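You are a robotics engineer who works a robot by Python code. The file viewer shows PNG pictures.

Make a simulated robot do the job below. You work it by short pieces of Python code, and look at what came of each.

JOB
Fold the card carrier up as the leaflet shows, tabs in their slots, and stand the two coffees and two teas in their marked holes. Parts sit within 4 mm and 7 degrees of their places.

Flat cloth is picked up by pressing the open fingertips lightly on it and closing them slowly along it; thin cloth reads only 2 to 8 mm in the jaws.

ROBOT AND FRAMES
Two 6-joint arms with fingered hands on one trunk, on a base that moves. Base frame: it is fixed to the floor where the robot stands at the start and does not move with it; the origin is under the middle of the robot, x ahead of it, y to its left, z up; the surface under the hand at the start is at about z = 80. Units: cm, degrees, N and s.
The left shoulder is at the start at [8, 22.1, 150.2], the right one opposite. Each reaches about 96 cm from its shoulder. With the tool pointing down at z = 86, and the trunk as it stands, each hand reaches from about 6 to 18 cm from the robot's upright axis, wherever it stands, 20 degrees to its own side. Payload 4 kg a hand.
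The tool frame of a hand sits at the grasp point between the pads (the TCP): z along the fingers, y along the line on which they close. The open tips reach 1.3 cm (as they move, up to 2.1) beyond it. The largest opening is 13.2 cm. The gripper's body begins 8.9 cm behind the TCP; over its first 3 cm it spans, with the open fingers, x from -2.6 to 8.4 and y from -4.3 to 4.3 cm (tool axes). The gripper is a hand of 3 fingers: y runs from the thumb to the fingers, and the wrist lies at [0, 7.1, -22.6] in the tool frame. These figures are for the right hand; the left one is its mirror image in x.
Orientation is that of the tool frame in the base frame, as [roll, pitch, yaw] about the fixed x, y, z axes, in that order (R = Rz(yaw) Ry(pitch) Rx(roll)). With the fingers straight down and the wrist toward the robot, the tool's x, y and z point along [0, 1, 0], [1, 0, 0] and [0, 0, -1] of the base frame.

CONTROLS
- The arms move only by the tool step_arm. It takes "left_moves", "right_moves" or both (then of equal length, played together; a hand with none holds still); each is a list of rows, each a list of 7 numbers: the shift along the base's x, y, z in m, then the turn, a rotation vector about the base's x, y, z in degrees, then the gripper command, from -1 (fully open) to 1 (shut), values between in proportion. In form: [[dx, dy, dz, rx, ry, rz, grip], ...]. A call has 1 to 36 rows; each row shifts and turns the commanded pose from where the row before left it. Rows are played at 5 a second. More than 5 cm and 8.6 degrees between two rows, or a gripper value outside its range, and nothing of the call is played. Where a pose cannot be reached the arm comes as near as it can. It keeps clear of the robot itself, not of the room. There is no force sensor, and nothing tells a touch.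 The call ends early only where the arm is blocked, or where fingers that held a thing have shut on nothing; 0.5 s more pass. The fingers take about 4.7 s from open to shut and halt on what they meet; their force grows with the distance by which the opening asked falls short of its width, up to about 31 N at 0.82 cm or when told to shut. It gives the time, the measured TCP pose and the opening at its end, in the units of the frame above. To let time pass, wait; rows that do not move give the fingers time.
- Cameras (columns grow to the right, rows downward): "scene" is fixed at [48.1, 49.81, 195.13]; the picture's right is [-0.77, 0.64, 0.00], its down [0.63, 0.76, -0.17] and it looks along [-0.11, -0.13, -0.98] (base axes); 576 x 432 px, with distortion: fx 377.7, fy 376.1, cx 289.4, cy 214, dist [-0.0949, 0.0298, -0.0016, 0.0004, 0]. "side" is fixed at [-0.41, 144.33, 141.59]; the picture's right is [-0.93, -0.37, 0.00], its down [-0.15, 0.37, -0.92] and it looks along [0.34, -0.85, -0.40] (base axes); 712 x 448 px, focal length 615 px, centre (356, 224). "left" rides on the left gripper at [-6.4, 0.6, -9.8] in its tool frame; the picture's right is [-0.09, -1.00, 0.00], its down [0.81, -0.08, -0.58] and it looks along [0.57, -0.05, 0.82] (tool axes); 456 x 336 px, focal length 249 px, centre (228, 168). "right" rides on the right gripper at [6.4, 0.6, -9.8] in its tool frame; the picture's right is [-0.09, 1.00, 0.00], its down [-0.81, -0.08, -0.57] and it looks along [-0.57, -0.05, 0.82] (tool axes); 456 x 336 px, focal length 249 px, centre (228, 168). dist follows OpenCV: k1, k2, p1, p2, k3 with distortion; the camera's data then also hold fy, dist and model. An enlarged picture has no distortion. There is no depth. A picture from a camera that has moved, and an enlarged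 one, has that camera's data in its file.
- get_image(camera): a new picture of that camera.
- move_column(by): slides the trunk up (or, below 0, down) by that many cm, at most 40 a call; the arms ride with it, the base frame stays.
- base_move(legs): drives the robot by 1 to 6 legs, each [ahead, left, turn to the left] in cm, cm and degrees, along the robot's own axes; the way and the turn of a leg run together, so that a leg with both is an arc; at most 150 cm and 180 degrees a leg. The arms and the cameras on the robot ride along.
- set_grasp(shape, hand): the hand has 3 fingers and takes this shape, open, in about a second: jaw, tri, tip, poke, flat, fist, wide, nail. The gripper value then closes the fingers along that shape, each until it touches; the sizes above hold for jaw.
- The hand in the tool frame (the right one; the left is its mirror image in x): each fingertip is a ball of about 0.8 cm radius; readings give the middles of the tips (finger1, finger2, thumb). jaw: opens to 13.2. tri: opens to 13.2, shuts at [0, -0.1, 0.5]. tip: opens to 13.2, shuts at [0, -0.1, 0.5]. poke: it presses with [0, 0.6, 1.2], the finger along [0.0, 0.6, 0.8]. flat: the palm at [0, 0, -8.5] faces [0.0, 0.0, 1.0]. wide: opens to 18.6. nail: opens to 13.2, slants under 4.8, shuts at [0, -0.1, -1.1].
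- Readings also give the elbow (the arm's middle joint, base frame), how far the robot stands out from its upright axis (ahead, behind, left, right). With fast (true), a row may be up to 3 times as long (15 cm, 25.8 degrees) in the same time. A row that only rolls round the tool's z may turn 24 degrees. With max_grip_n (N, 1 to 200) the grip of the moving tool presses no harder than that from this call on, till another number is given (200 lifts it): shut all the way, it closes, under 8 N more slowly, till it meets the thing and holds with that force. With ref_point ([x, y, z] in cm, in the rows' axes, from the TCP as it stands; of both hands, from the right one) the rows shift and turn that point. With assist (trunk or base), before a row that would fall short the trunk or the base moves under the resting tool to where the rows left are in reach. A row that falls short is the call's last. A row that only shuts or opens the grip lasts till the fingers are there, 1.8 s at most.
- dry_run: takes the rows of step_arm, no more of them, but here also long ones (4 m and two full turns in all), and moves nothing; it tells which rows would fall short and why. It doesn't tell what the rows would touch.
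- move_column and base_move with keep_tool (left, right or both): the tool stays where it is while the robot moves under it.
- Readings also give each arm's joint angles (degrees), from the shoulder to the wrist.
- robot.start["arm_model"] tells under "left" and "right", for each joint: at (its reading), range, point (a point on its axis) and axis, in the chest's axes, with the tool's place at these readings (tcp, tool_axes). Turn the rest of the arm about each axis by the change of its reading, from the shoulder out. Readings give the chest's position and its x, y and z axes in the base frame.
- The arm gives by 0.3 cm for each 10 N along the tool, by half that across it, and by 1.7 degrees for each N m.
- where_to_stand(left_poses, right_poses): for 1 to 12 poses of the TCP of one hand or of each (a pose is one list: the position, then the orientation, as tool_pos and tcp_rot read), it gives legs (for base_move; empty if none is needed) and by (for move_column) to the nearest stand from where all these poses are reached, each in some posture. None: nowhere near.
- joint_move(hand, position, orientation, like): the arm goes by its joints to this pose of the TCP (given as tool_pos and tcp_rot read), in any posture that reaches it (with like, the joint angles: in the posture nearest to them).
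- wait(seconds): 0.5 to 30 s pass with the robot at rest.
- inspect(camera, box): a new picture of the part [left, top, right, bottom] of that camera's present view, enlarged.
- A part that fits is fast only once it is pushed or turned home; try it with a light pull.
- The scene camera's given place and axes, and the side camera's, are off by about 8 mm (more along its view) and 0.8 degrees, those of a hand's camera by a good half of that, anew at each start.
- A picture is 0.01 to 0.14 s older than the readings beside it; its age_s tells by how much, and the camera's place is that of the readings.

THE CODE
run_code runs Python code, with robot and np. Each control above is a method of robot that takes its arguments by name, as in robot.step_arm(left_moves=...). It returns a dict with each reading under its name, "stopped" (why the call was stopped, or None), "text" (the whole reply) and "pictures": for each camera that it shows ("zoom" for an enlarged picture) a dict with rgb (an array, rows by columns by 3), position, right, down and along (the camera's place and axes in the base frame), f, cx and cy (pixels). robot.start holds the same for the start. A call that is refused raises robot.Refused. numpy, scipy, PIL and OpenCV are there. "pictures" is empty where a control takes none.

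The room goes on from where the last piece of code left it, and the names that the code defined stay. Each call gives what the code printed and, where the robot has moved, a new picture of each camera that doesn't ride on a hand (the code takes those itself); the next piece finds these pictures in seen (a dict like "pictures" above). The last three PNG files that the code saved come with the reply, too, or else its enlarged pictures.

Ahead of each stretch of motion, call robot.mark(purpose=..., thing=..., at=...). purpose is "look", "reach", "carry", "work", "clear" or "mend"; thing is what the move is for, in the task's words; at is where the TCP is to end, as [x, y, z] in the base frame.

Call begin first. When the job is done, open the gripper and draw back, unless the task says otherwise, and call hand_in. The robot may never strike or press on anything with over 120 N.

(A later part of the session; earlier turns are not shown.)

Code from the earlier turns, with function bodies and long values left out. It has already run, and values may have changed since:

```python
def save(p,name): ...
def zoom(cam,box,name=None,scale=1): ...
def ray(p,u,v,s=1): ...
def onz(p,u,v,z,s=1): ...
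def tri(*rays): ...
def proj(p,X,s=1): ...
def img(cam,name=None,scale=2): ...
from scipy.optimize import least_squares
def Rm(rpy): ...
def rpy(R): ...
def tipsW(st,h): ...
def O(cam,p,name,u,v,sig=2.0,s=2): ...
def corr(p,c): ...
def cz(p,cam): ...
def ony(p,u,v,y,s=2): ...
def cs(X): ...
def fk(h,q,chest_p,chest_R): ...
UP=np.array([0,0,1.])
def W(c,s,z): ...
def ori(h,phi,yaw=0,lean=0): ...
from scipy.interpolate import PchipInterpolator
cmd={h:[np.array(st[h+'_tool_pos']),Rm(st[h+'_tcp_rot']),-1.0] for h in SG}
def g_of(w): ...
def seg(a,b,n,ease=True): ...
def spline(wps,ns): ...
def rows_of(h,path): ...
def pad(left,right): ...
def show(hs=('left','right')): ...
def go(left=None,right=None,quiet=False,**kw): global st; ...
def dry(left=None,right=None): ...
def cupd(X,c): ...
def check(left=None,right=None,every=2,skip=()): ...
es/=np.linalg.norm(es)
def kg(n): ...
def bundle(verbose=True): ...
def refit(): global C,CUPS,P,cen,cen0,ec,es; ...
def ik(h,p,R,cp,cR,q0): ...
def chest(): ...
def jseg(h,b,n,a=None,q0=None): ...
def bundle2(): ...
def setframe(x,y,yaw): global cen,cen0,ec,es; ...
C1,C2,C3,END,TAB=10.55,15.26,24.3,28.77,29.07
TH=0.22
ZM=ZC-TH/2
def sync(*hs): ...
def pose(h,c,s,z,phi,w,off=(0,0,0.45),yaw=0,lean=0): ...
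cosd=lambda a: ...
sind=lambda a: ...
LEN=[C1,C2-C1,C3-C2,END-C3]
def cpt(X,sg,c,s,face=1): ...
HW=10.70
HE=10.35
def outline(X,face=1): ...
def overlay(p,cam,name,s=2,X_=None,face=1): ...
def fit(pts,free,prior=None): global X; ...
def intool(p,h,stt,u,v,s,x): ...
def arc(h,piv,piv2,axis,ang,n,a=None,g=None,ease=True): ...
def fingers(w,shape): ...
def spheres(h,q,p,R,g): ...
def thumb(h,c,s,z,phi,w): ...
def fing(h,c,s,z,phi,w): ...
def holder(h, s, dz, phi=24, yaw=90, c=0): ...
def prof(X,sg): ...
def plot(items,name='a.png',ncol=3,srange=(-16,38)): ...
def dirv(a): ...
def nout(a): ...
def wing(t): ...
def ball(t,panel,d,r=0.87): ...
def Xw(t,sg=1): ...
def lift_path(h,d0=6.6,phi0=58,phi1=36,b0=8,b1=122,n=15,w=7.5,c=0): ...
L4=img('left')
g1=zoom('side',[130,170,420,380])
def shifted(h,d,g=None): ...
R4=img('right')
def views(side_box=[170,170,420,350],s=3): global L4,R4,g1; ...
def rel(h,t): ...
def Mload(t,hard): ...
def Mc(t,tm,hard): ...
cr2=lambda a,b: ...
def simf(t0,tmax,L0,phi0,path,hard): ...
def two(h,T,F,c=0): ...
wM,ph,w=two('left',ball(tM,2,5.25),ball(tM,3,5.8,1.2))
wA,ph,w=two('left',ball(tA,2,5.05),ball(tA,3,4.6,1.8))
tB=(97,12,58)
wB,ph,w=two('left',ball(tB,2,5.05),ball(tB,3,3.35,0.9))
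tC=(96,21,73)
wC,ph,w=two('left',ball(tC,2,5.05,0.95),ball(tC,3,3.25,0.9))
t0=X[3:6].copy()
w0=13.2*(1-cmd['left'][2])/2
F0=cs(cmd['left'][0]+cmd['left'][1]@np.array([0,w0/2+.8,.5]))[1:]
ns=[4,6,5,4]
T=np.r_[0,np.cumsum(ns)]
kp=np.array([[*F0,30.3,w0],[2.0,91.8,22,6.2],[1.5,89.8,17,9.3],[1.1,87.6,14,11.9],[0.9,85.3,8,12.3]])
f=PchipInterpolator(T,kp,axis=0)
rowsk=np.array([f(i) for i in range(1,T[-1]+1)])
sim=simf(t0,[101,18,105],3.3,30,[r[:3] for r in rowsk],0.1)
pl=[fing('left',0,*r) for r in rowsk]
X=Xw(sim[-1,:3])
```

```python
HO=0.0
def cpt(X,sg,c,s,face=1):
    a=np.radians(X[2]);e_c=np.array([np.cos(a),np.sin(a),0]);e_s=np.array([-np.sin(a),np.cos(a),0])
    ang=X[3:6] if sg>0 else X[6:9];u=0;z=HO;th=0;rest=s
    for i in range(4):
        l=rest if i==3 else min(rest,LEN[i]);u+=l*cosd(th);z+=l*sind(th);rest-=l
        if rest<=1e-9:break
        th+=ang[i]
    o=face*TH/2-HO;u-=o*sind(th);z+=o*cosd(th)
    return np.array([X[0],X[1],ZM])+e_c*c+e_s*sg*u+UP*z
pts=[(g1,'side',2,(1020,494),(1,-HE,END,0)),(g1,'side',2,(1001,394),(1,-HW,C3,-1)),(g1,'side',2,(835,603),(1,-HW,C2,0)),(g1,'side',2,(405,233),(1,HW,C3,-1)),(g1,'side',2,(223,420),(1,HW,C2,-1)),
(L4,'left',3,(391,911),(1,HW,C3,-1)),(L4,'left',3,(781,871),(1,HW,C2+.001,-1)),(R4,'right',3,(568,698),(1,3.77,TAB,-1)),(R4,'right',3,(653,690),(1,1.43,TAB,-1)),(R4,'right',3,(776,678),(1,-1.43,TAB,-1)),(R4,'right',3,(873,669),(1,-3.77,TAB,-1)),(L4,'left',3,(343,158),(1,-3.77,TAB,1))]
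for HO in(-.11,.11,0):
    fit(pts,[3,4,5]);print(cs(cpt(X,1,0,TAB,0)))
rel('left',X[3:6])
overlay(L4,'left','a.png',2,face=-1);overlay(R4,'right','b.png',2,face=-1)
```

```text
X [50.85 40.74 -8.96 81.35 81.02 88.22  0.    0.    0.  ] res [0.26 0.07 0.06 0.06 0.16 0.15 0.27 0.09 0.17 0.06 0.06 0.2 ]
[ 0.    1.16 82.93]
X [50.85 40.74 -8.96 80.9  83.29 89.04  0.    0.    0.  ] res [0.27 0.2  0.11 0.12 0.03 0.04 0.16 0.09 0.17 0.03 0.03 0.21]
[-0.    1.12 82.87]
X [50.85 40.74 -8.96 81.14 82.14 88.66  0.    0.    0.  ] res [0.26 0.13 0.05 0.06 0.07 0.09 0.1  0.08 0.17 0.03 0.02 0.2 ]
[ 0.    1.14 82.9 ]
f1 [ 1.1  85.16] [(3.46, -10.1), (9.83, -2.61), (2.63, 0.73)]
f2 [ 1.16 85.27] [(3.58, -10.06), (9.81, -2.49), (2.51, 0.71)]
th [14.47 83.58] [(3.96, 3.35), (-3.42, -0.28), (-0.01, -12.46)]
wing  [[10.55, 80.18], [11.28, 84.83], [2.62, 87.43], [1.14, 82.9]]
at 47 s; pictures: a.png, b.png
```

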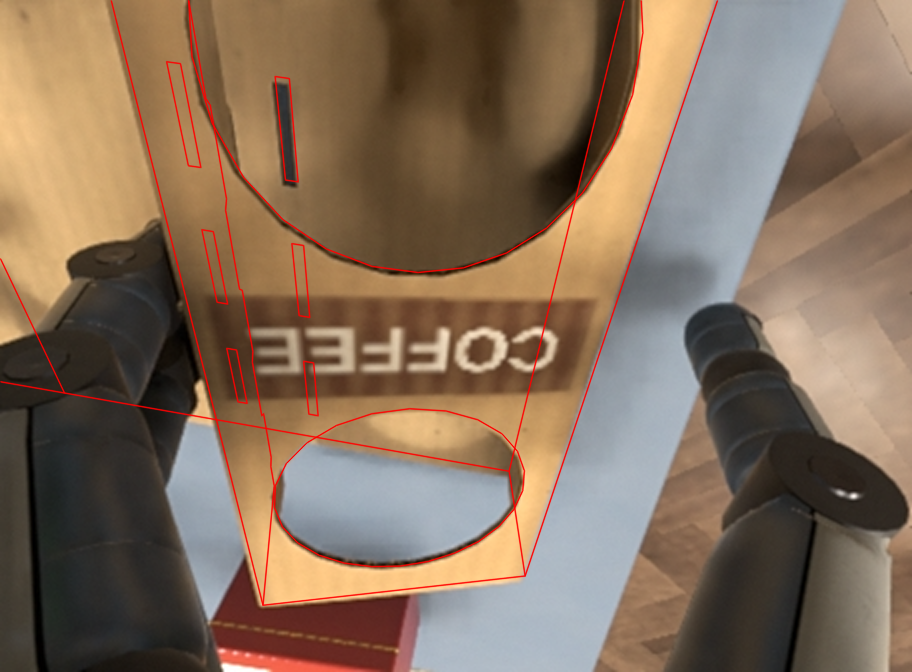

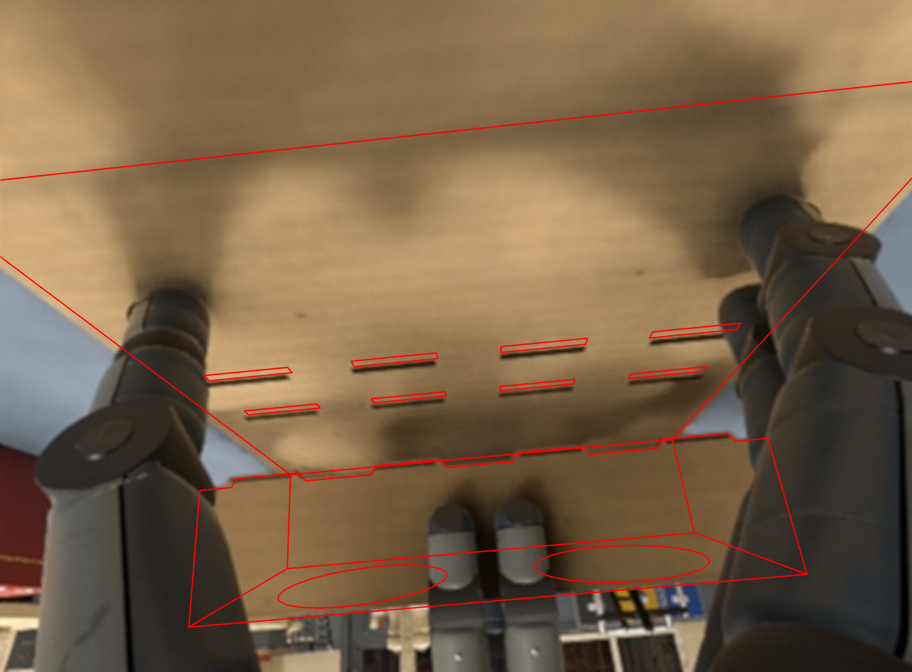

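```python
tD=(89.5,84.5,93)
print(wing(tD),ball(tD,3,2.7),ball(tD,1,3.5))
wD,ph,w=two('left',ball(tD,1,3.5),ball(tD,3,2.7));print(ph,w)
wD0=fing('left',0,0.8,84.4,1,10.7)
pl=spline([cmd['left'],wD0,wD],[5,6])
robot.mark(purpose='work',thing='bring the left tabs over their slots',at=[float(x) for x in pl[-1][0]])
check(pl)
go(pl);X=Xw(tD);views([200,200,400,330]);rel('left',X[3:6])
```

```text
(array([10.55, 80.18]), array([10.59, 84.89]), array([ 1.6 , 85.83]), array([ 1.35, 81.07])) [ 0.59 83.18] [11.45 83.67]
-2.574382136994661 9.20097197809409
{'left ik': (-0.0, 10), 'left leaflet': (30.7, (10, 'wrist')), 'left cups': (9.7, (10, 'cam', 'cofNear')), 'right ik': (-0.0, 10), 'right leaflet': (18.0, (10, 'cam')), 'right cups': (7.3, (10, 'dist', 'teaNear')), 'arms': (5.3, (10, 'wrist', 'wrist'))}
{'left': array([-25.,  20.,   0.,  65., -40., -97., -74.]), 'right': array([ -15.,    1.,    0.,   83.,    5.,  -41., -151.])}
left tcp [-0.11  6.01 83.92] err [-0.11  0.05  0.02] rot err [ 0.36 -0.46 -0.03] w 7.82 q [-25.7, 19.7, 0.0, 65.7, -40.8, -97.5, -73.9]
   tips [array([-1.41,  1.4 , 83.25]), array([ 1.08,  1.4 , 83.14]), array([-0.05, 10.94, 83.73])] [[-1.3, 4.63, 0.46], [1.19, 4.64, 0.59], [0.06, -4.92, 0.41]]
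clock 50.2 chest [-2.78, 38.48, 146.8] stopped None
f1 [ 1.4  83.25] [(2.99, -9.17), (8.97, -2.59), (2.59, 0.06)]
f2 [ 1.4  83.14] [(2.88, -9.18), (8.96, -2.7), (2.71, 0.06)]
th [10.94 83.73] [(3.55, 0.36), (-0.47, -1.12), (1.62, -9.44)]
wing  [[10.55, 80.18], [10.59, 84.89], [1.6, 85.83], [1.35, 81.07]]
at 50 s; pictures: scene, side, a.png, b.png, c.png
```

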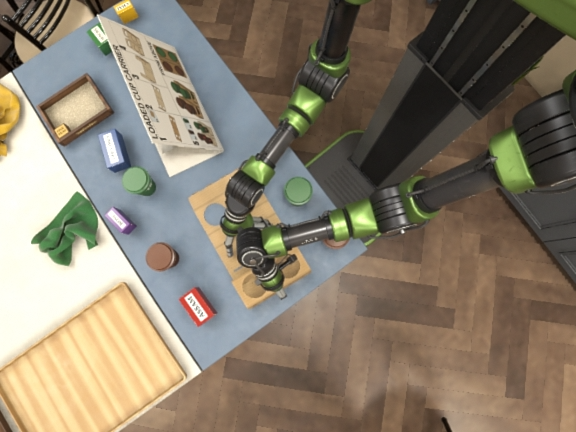

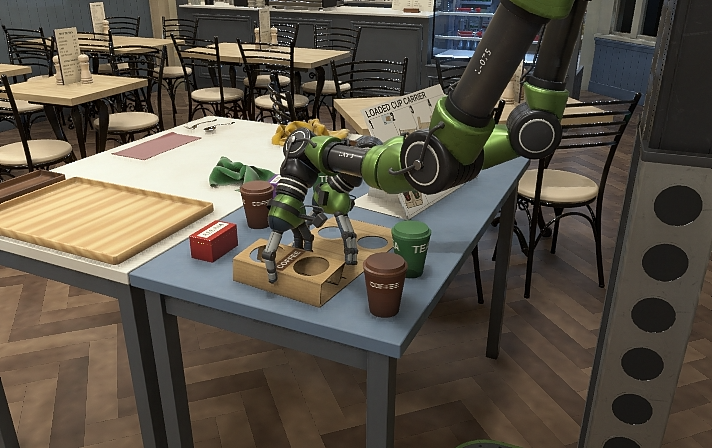

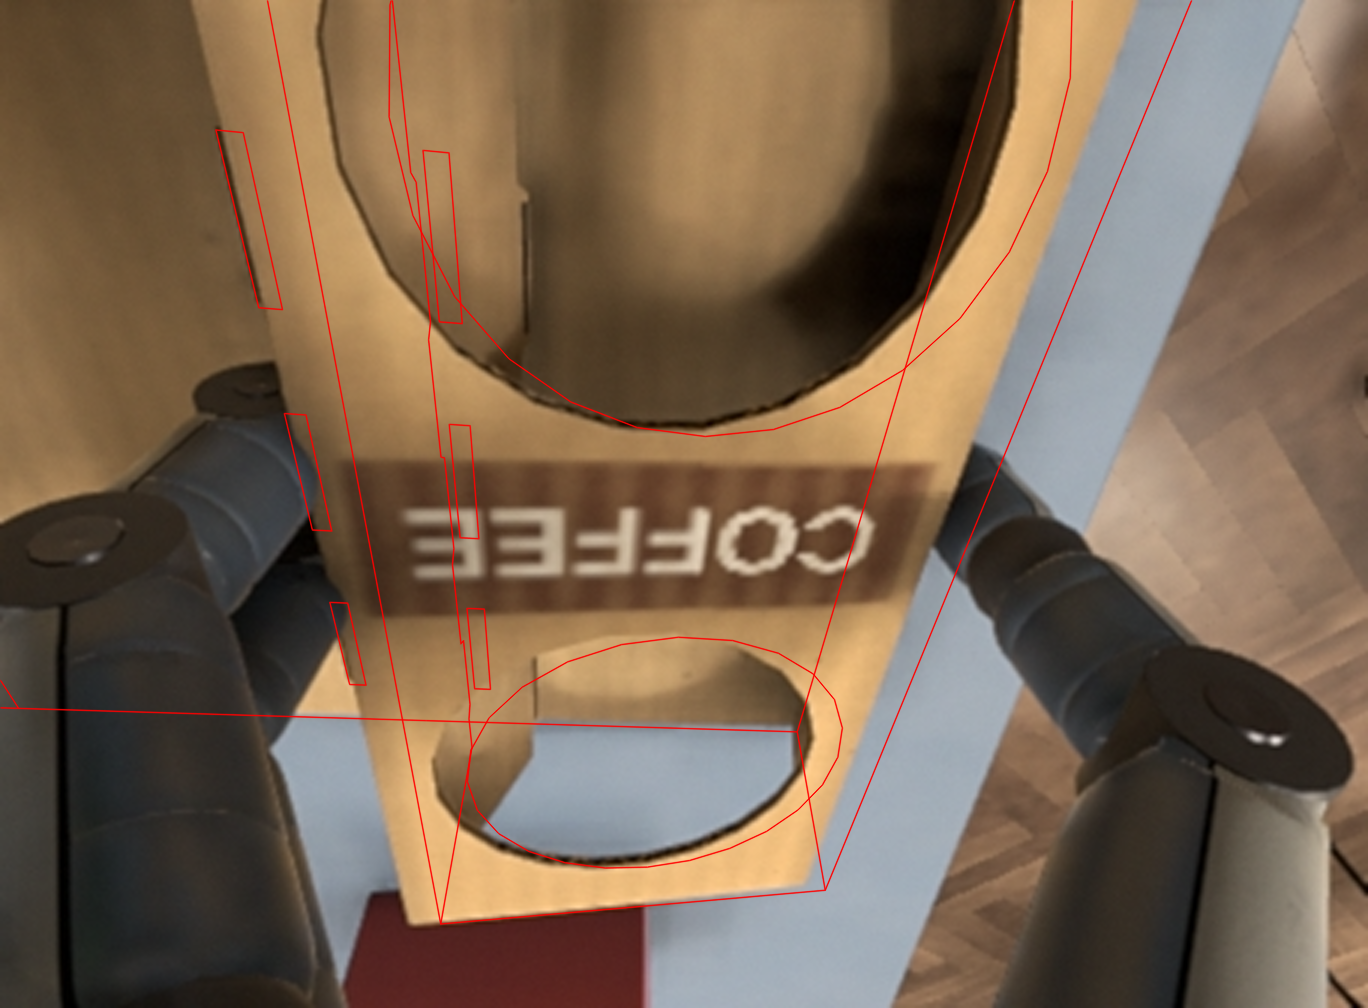

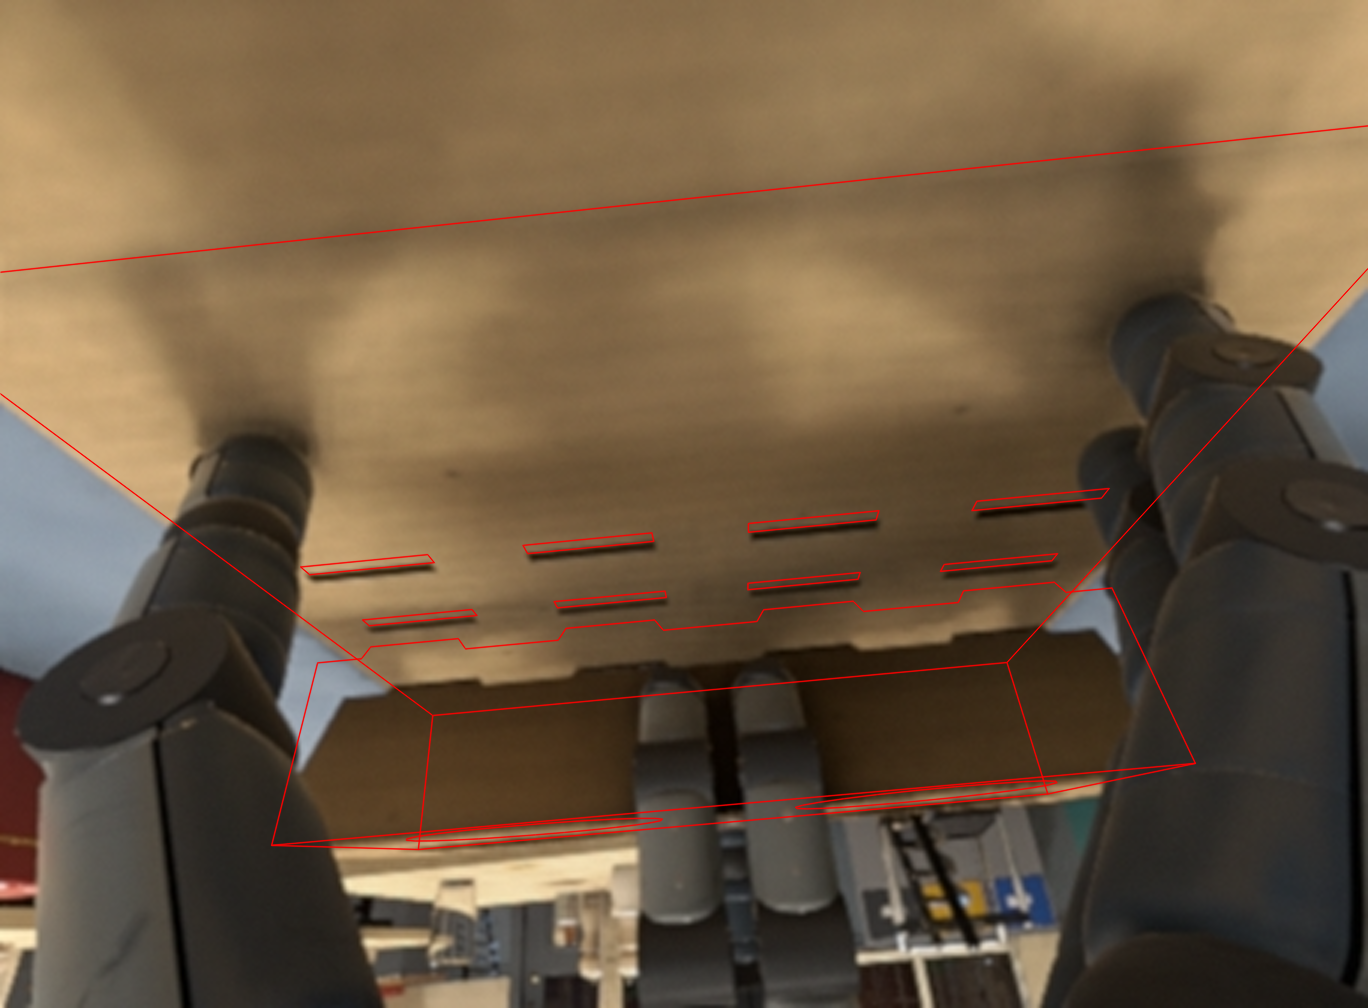

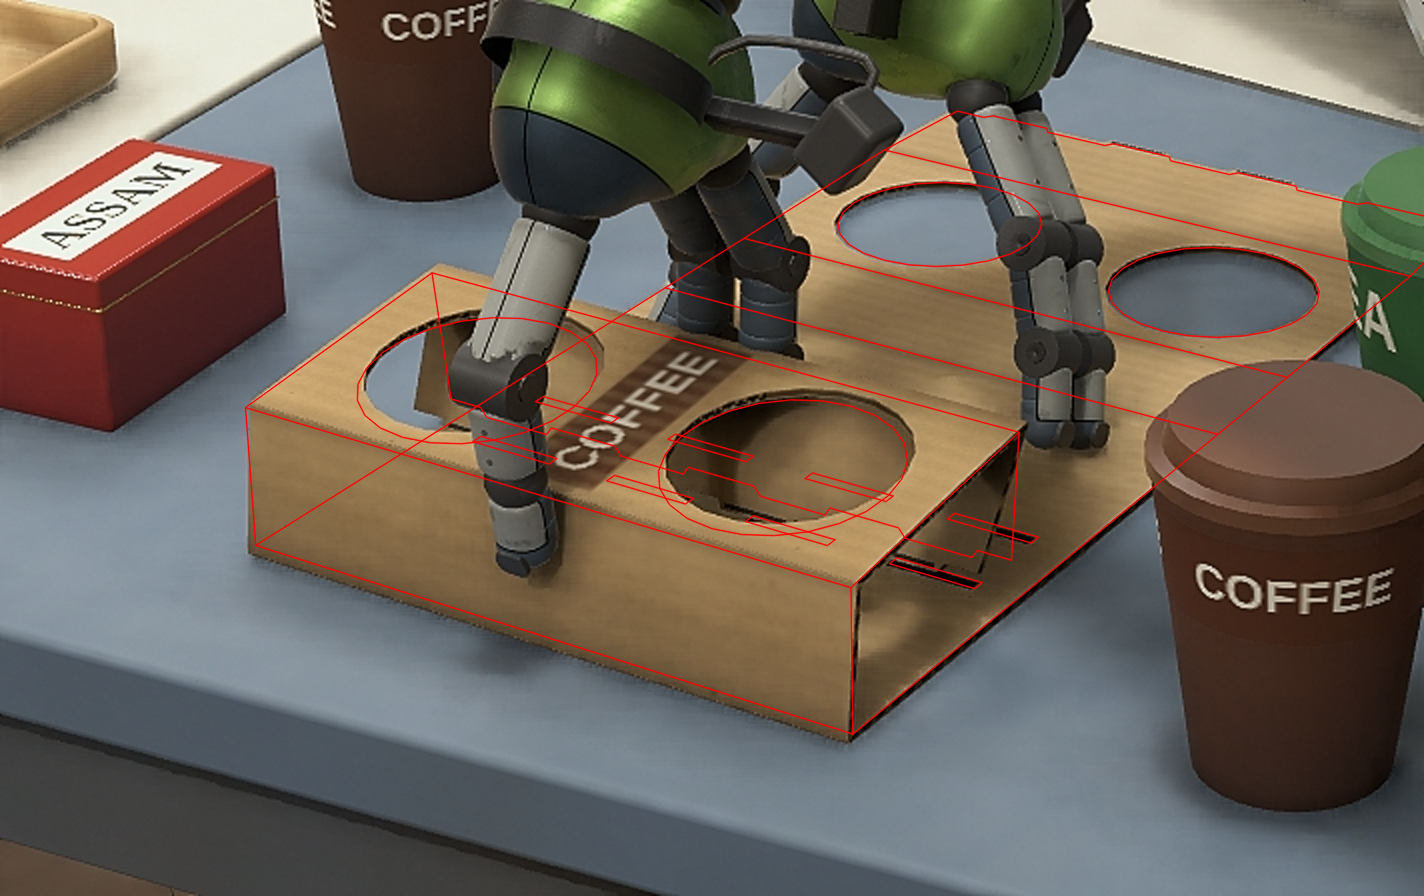

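```python
fit([(g1,'side',2,(978,574),(1,-HE,END,0)),(g1,'side',2,(1021,425),(1,-HW,C3,-1)),(g1,'side',2,(858,581),(1,-HW,C2,0)),(g1,'side',2,(439,263),(1,HW,C3,-1)),
(L4,'left',3,(410,925),(1,HW,C3,-1)),(L4,'left',3,(805,886),(1,HW,C2+.001,-1)),(R4,'right',3,(342,699),(1,HE,END,-1)),(R4,'right',3,(1096,630),(1,-HE,END,-1)),(L4,'left',3,(531,195),(1,-3.77,TAB,1))],[3,4,5]);rel('left',X[3:6])
robot.mark(purpose='work',thing='bring the left tabs over their slots',at=[float(x) for x in cmd['left'][0]])
go([shifted('left',0*UP,g_of(9.28))]*2)
views([200,200,400,330],2)
```

```text
X [ 50.85  40.74  -8.96  96.22  78.34 124.72   0.     0.     0.  ] res [0.09 0.24 0.04 0.1  0.12 0.16 0.09 0.15 0.16]
f1 [ 1.4  83.25] [(4.04, -8.76), (8.45, -2.42), (2.33, 0.89)]
f2 [ 1.4  83.14] [(3.93, -8.78), (8.44, -2.54), (2.43, 0.95)]
th [10.94 83.73] [(3.48, 0.77), (-1.0, -1.05), (6.58, -7.66)]
wing  [[10.55, 80.18], [10.04, 84.86], [1.04, 85.72], [3.37, 81.56]]
left tcp [-0.16  6.01 83.93] err [-0.15  0.06  0.03] rot err [-0.04 -0.4   0.06] w 9.54 q [-25.6, 19.7, 0.0, 65.9, -40.4, -97.5, -74.0]
   tips [array([-1.36,  0.29, 83.12]), array([ 1.03,  0.37, 83.31]), array([-0.17, 11.59, 83.71])] [[-1.22, 5.74, 0.59], [1.18, 5.66, 0.42], [-0.01, -5.57, 0.42]]
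clock 51.8 chest [-2.81, 38.41, 146.8] stopped None
at 52 s; pictures: scene, side, a.png, b.png, c.png
```

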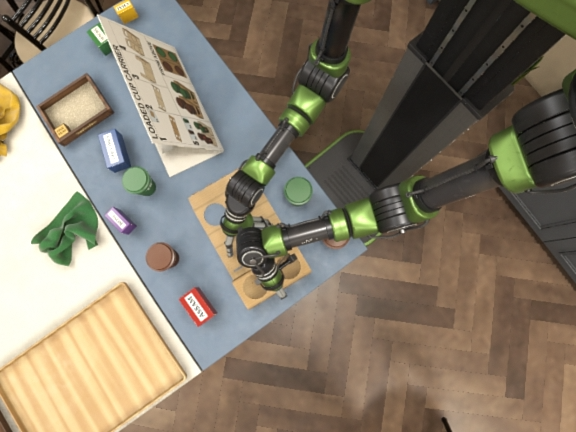

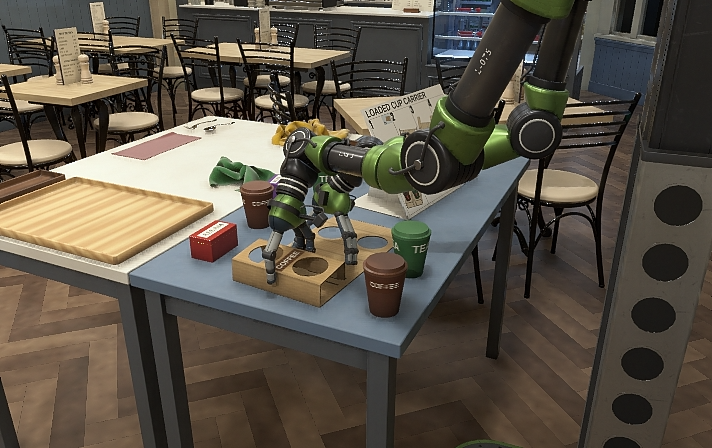

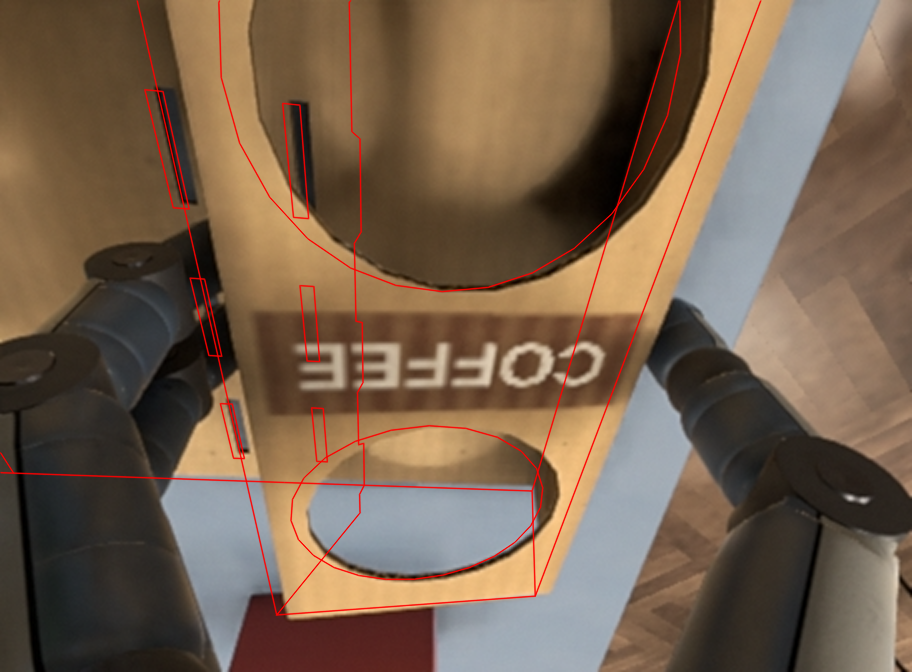

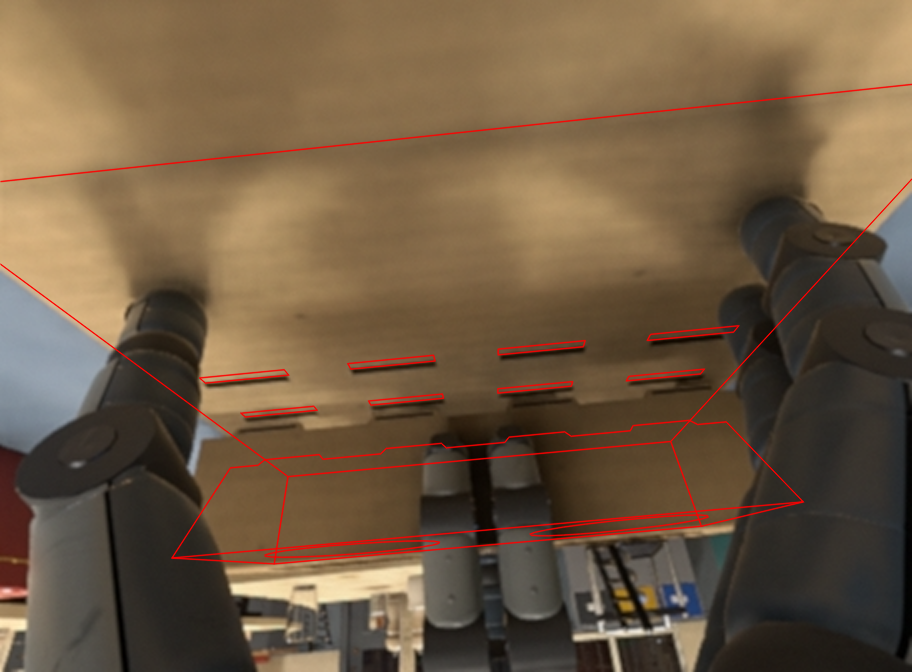

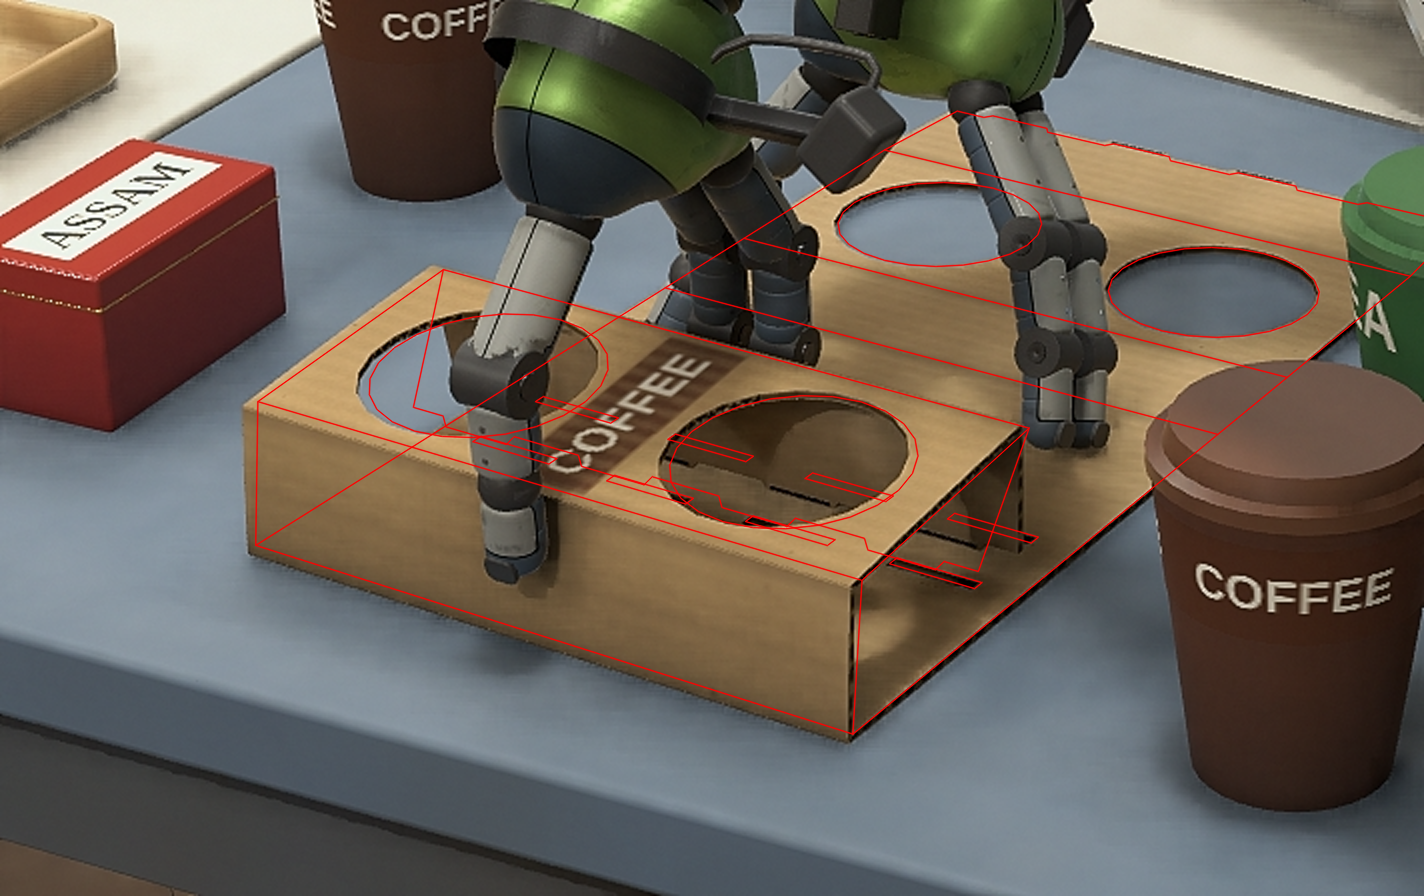

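```python
k1=zoom('side',[305,250,365,310],'a.png',2);k2=zoom('right',[90,160,390,290],'b.png',3);k3=zoom('scene',[225,245,315,315],'c.png',2)
```

```text
at 52 s; pictures: a.png, b.png, c.png
```

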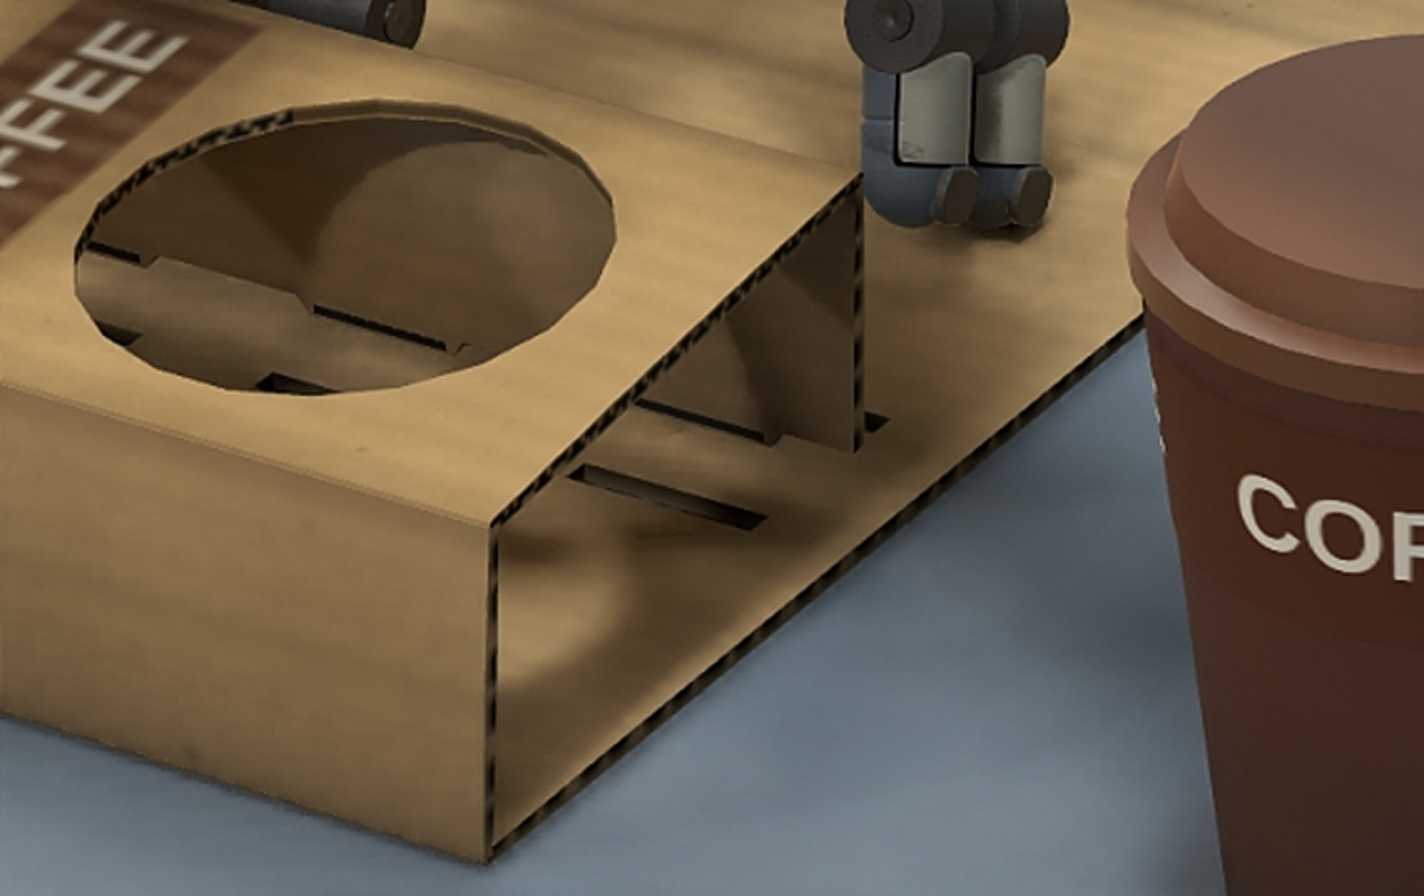

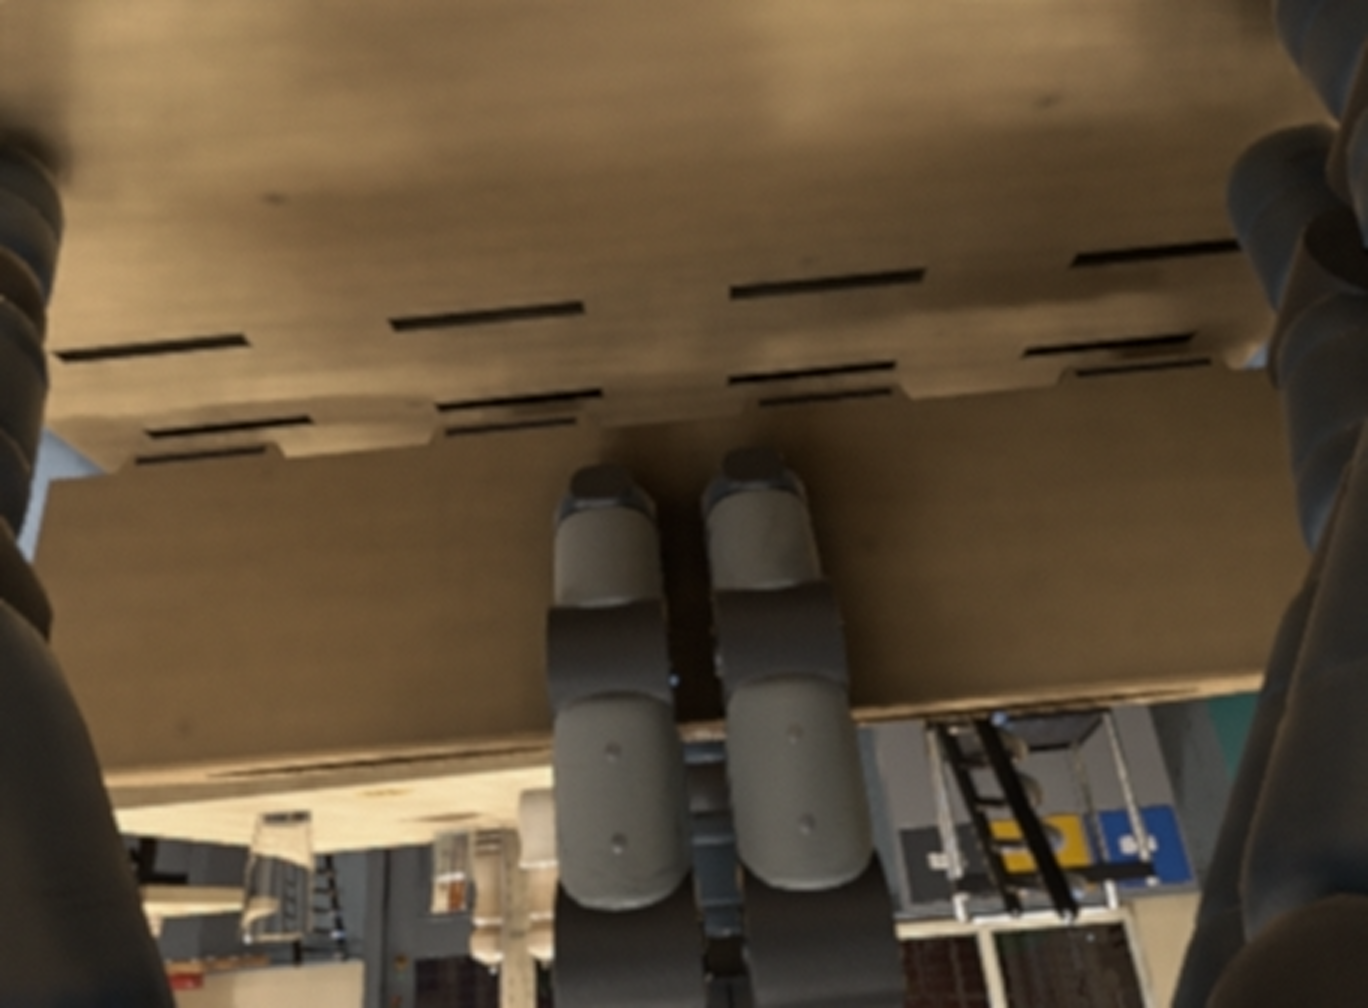

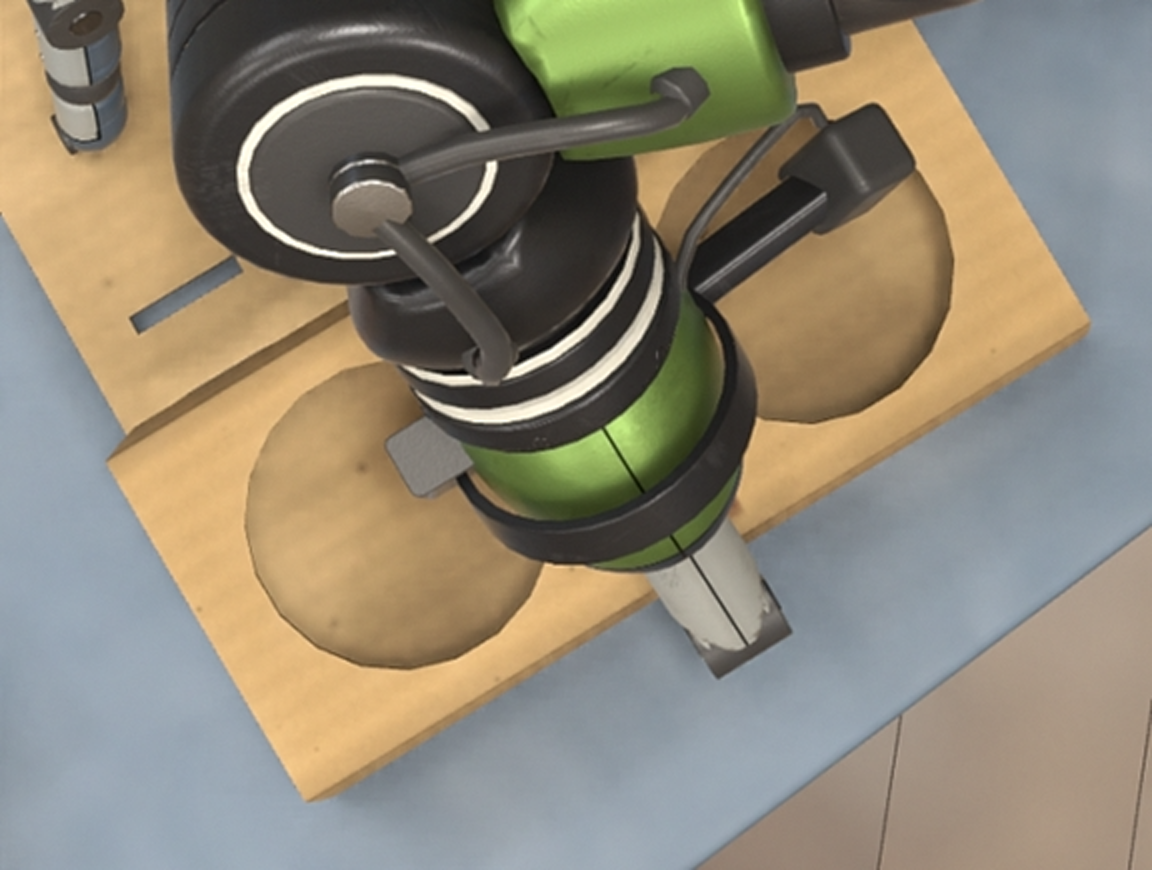

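```python
def fitrel(pts,free,sg=1):
    global X
    free=list(free);qs={id(p):cz(p,cam) for p,cam,*_ in pts};ids=list(qs);n=len(free)
    def res(x):
        Y=X.copy();Y[free]=x[:n];r=[]
        for p,cam,s,uv,m in pts:
            o,d=ray(qs[id(p)],*uv,s);k=n+3*ids.index(id(p));r+=list(np.cross(cpt(Y,*m)-o-x[k:k+3],d))
        return np.r_[r,(x[:n]-X[free])*0.0005,x[n:]*0.2]
    sol=least_squares(res,np.r_[X[free],np.zeros(3*len(ids))]);X=X.copy();X[free]=sol.x[:n]
    print('X',X,'off',sol.x[n:],'res',np.linalg.norm(sol.fun[:3*len(pts)].reshape(-1,3),axis=1))
    print('c2',cs(cpt(X,sg,0,C2,0)),'c3',cs(cpt(X,sg,0,C3,0)),'tab tip',cs(cpt(X,sg,0,TAB,0)))
def base_side(k): return [(k,'side',2,(768,517),(1,-9.29,1.416,1)),(k,'side',2,(752,531),(1,-9.29,1.836,1)),(k,'side',2,(585,463),(1,-6.31,1.416,1)),(k,'side',2,(494,849),(1,-HW,C1-.11,1))]
def base_r(k): return [(k,'right',3,(229,426),(1,7.8,1.626,1)),(k,'right',3,(520,400),(1,2.6,1.626,1)),(k,'right',3,(811,373),(1,-2.6,1.626,1)),(k,'right',3,(1109,345),(1,-7.8,1.626,1)),(k,'right',3,(487,316),(-1,2.6,1.626,1)),(k,'right',3,(827,284),(-1,-2.6,1.626,1))]
DL=TAB-0.16
pts=base_side(k1)+base_r(k2)+[(k1,'side',2,(858,450),(1,-HE,END,0)),(k1,'side',2,(860,178),(1,-HW,C3,0)),(k1,'side',2,(494,525),(1,-HW,C2,0)),(k1,'side',2,(380,327),(1,-2.6,DL,1)),
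(k2,'right',3,(200,456),(1,7.8,DL,-1)),(k2,'right',3,(511,427),(1,2.6,DL,-1)),(k2,'right',3,(825,397),(1,-2.6,DL,-1)),(k2,'right',3,(1143,367),(1,-7.8,DL,-1)),
(k3,'scene',2,(186,295),(-1,7.8,1.626,1)),(k3,'scene',2,(129,432),(1,HE,END,-1)),(k3,'scene',2,(108,463),(1,HW,C3,0)),(k3,'scene',2,(306,799),(1,HW,C2,0)),(k3,'scene',2,(1089,320),(1,-HW,C2,0))]
fitrel(pts,[3,4,5]);rel('left',X[3:6])
```

```text
X [50.85 40.74 -8.96 93.17 81.18 88.61  0.    0.    0.  ] off [-0.02 -0.11  0.02  0.03 -0.11 -0.18 -0.07 -0.15 -0.24] res [0.02 0.01 0.03 0.07 0.02 0.02 0.03 0.02 0.01 0.01 0.03 0.04 0.03 0.03 0.01 0.   0.01 0.01 0.03 0.13 0.02 0.04 0.04]
c2 [-0.   10.29 84.88] c3 [ 0.    1.29 85.77] tab tip [-0.    0.71 81.04]
f1 [ 0.29 83.12] [(3.5, -10.08), (9.77, -2.74), (2.75, 0.67)]
f2 [ 0.37 83.31] [(3.69, -9.99), (9.72, -2.54), (2.56, 0.61)]
th [11.59 83.71] [(3.47, 1.24), (-1.41, -1.03), (0.78, -10.47)]
wing  [[10.55, 80.18], [10.29, 84.88], [1.29, 85.77], [0.71, 81.04]]
at 52 s; pictures: none, as the robot has not moved
```

```python
b=shifted('left',es*0.42-UP*0.4,g_of(9.18))
robot.mark(purpose='work',thing='bring the left tabs over their slots',at=[float(x) for x in b[0]])
go([[w_[0],w_[1],b[2]] for w_ in seg(cmd['left'],b,4)],max_grip_n=3)
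def close_views():
    global k1,k2,k3
    k1=zoom('side',[305,250,365,310],'a.png',2);k2=zoom('right',[90,160,390,290],'b.png',3);k3=img('left','c.png',3)
close_views()
```

```text
left tcp [-0.    6.27 83.46] err [-0.02 -0.12 -0.04] rot err [-0.04 -0.4   0.06] w 9.18 q [-25.2, 19.7, 0.0, 65.1, -40.5, -96.6, -73.9]
   tips [array([-1.18,  0.77, 82.73]), array([ 1.18,  0.72, 82.74]), array([ 0.05, 11.61, 83.25])] [[-1.19, 5.52, 0.52], [1.17, 5.57, 0.52], [0.06, -5.33, 0.41]]
clock 53.2 chest [-2.82, 38.42, 146.8] stopped None
at 53 s; pictures: scene, side, a.png, b.png, c.png
```

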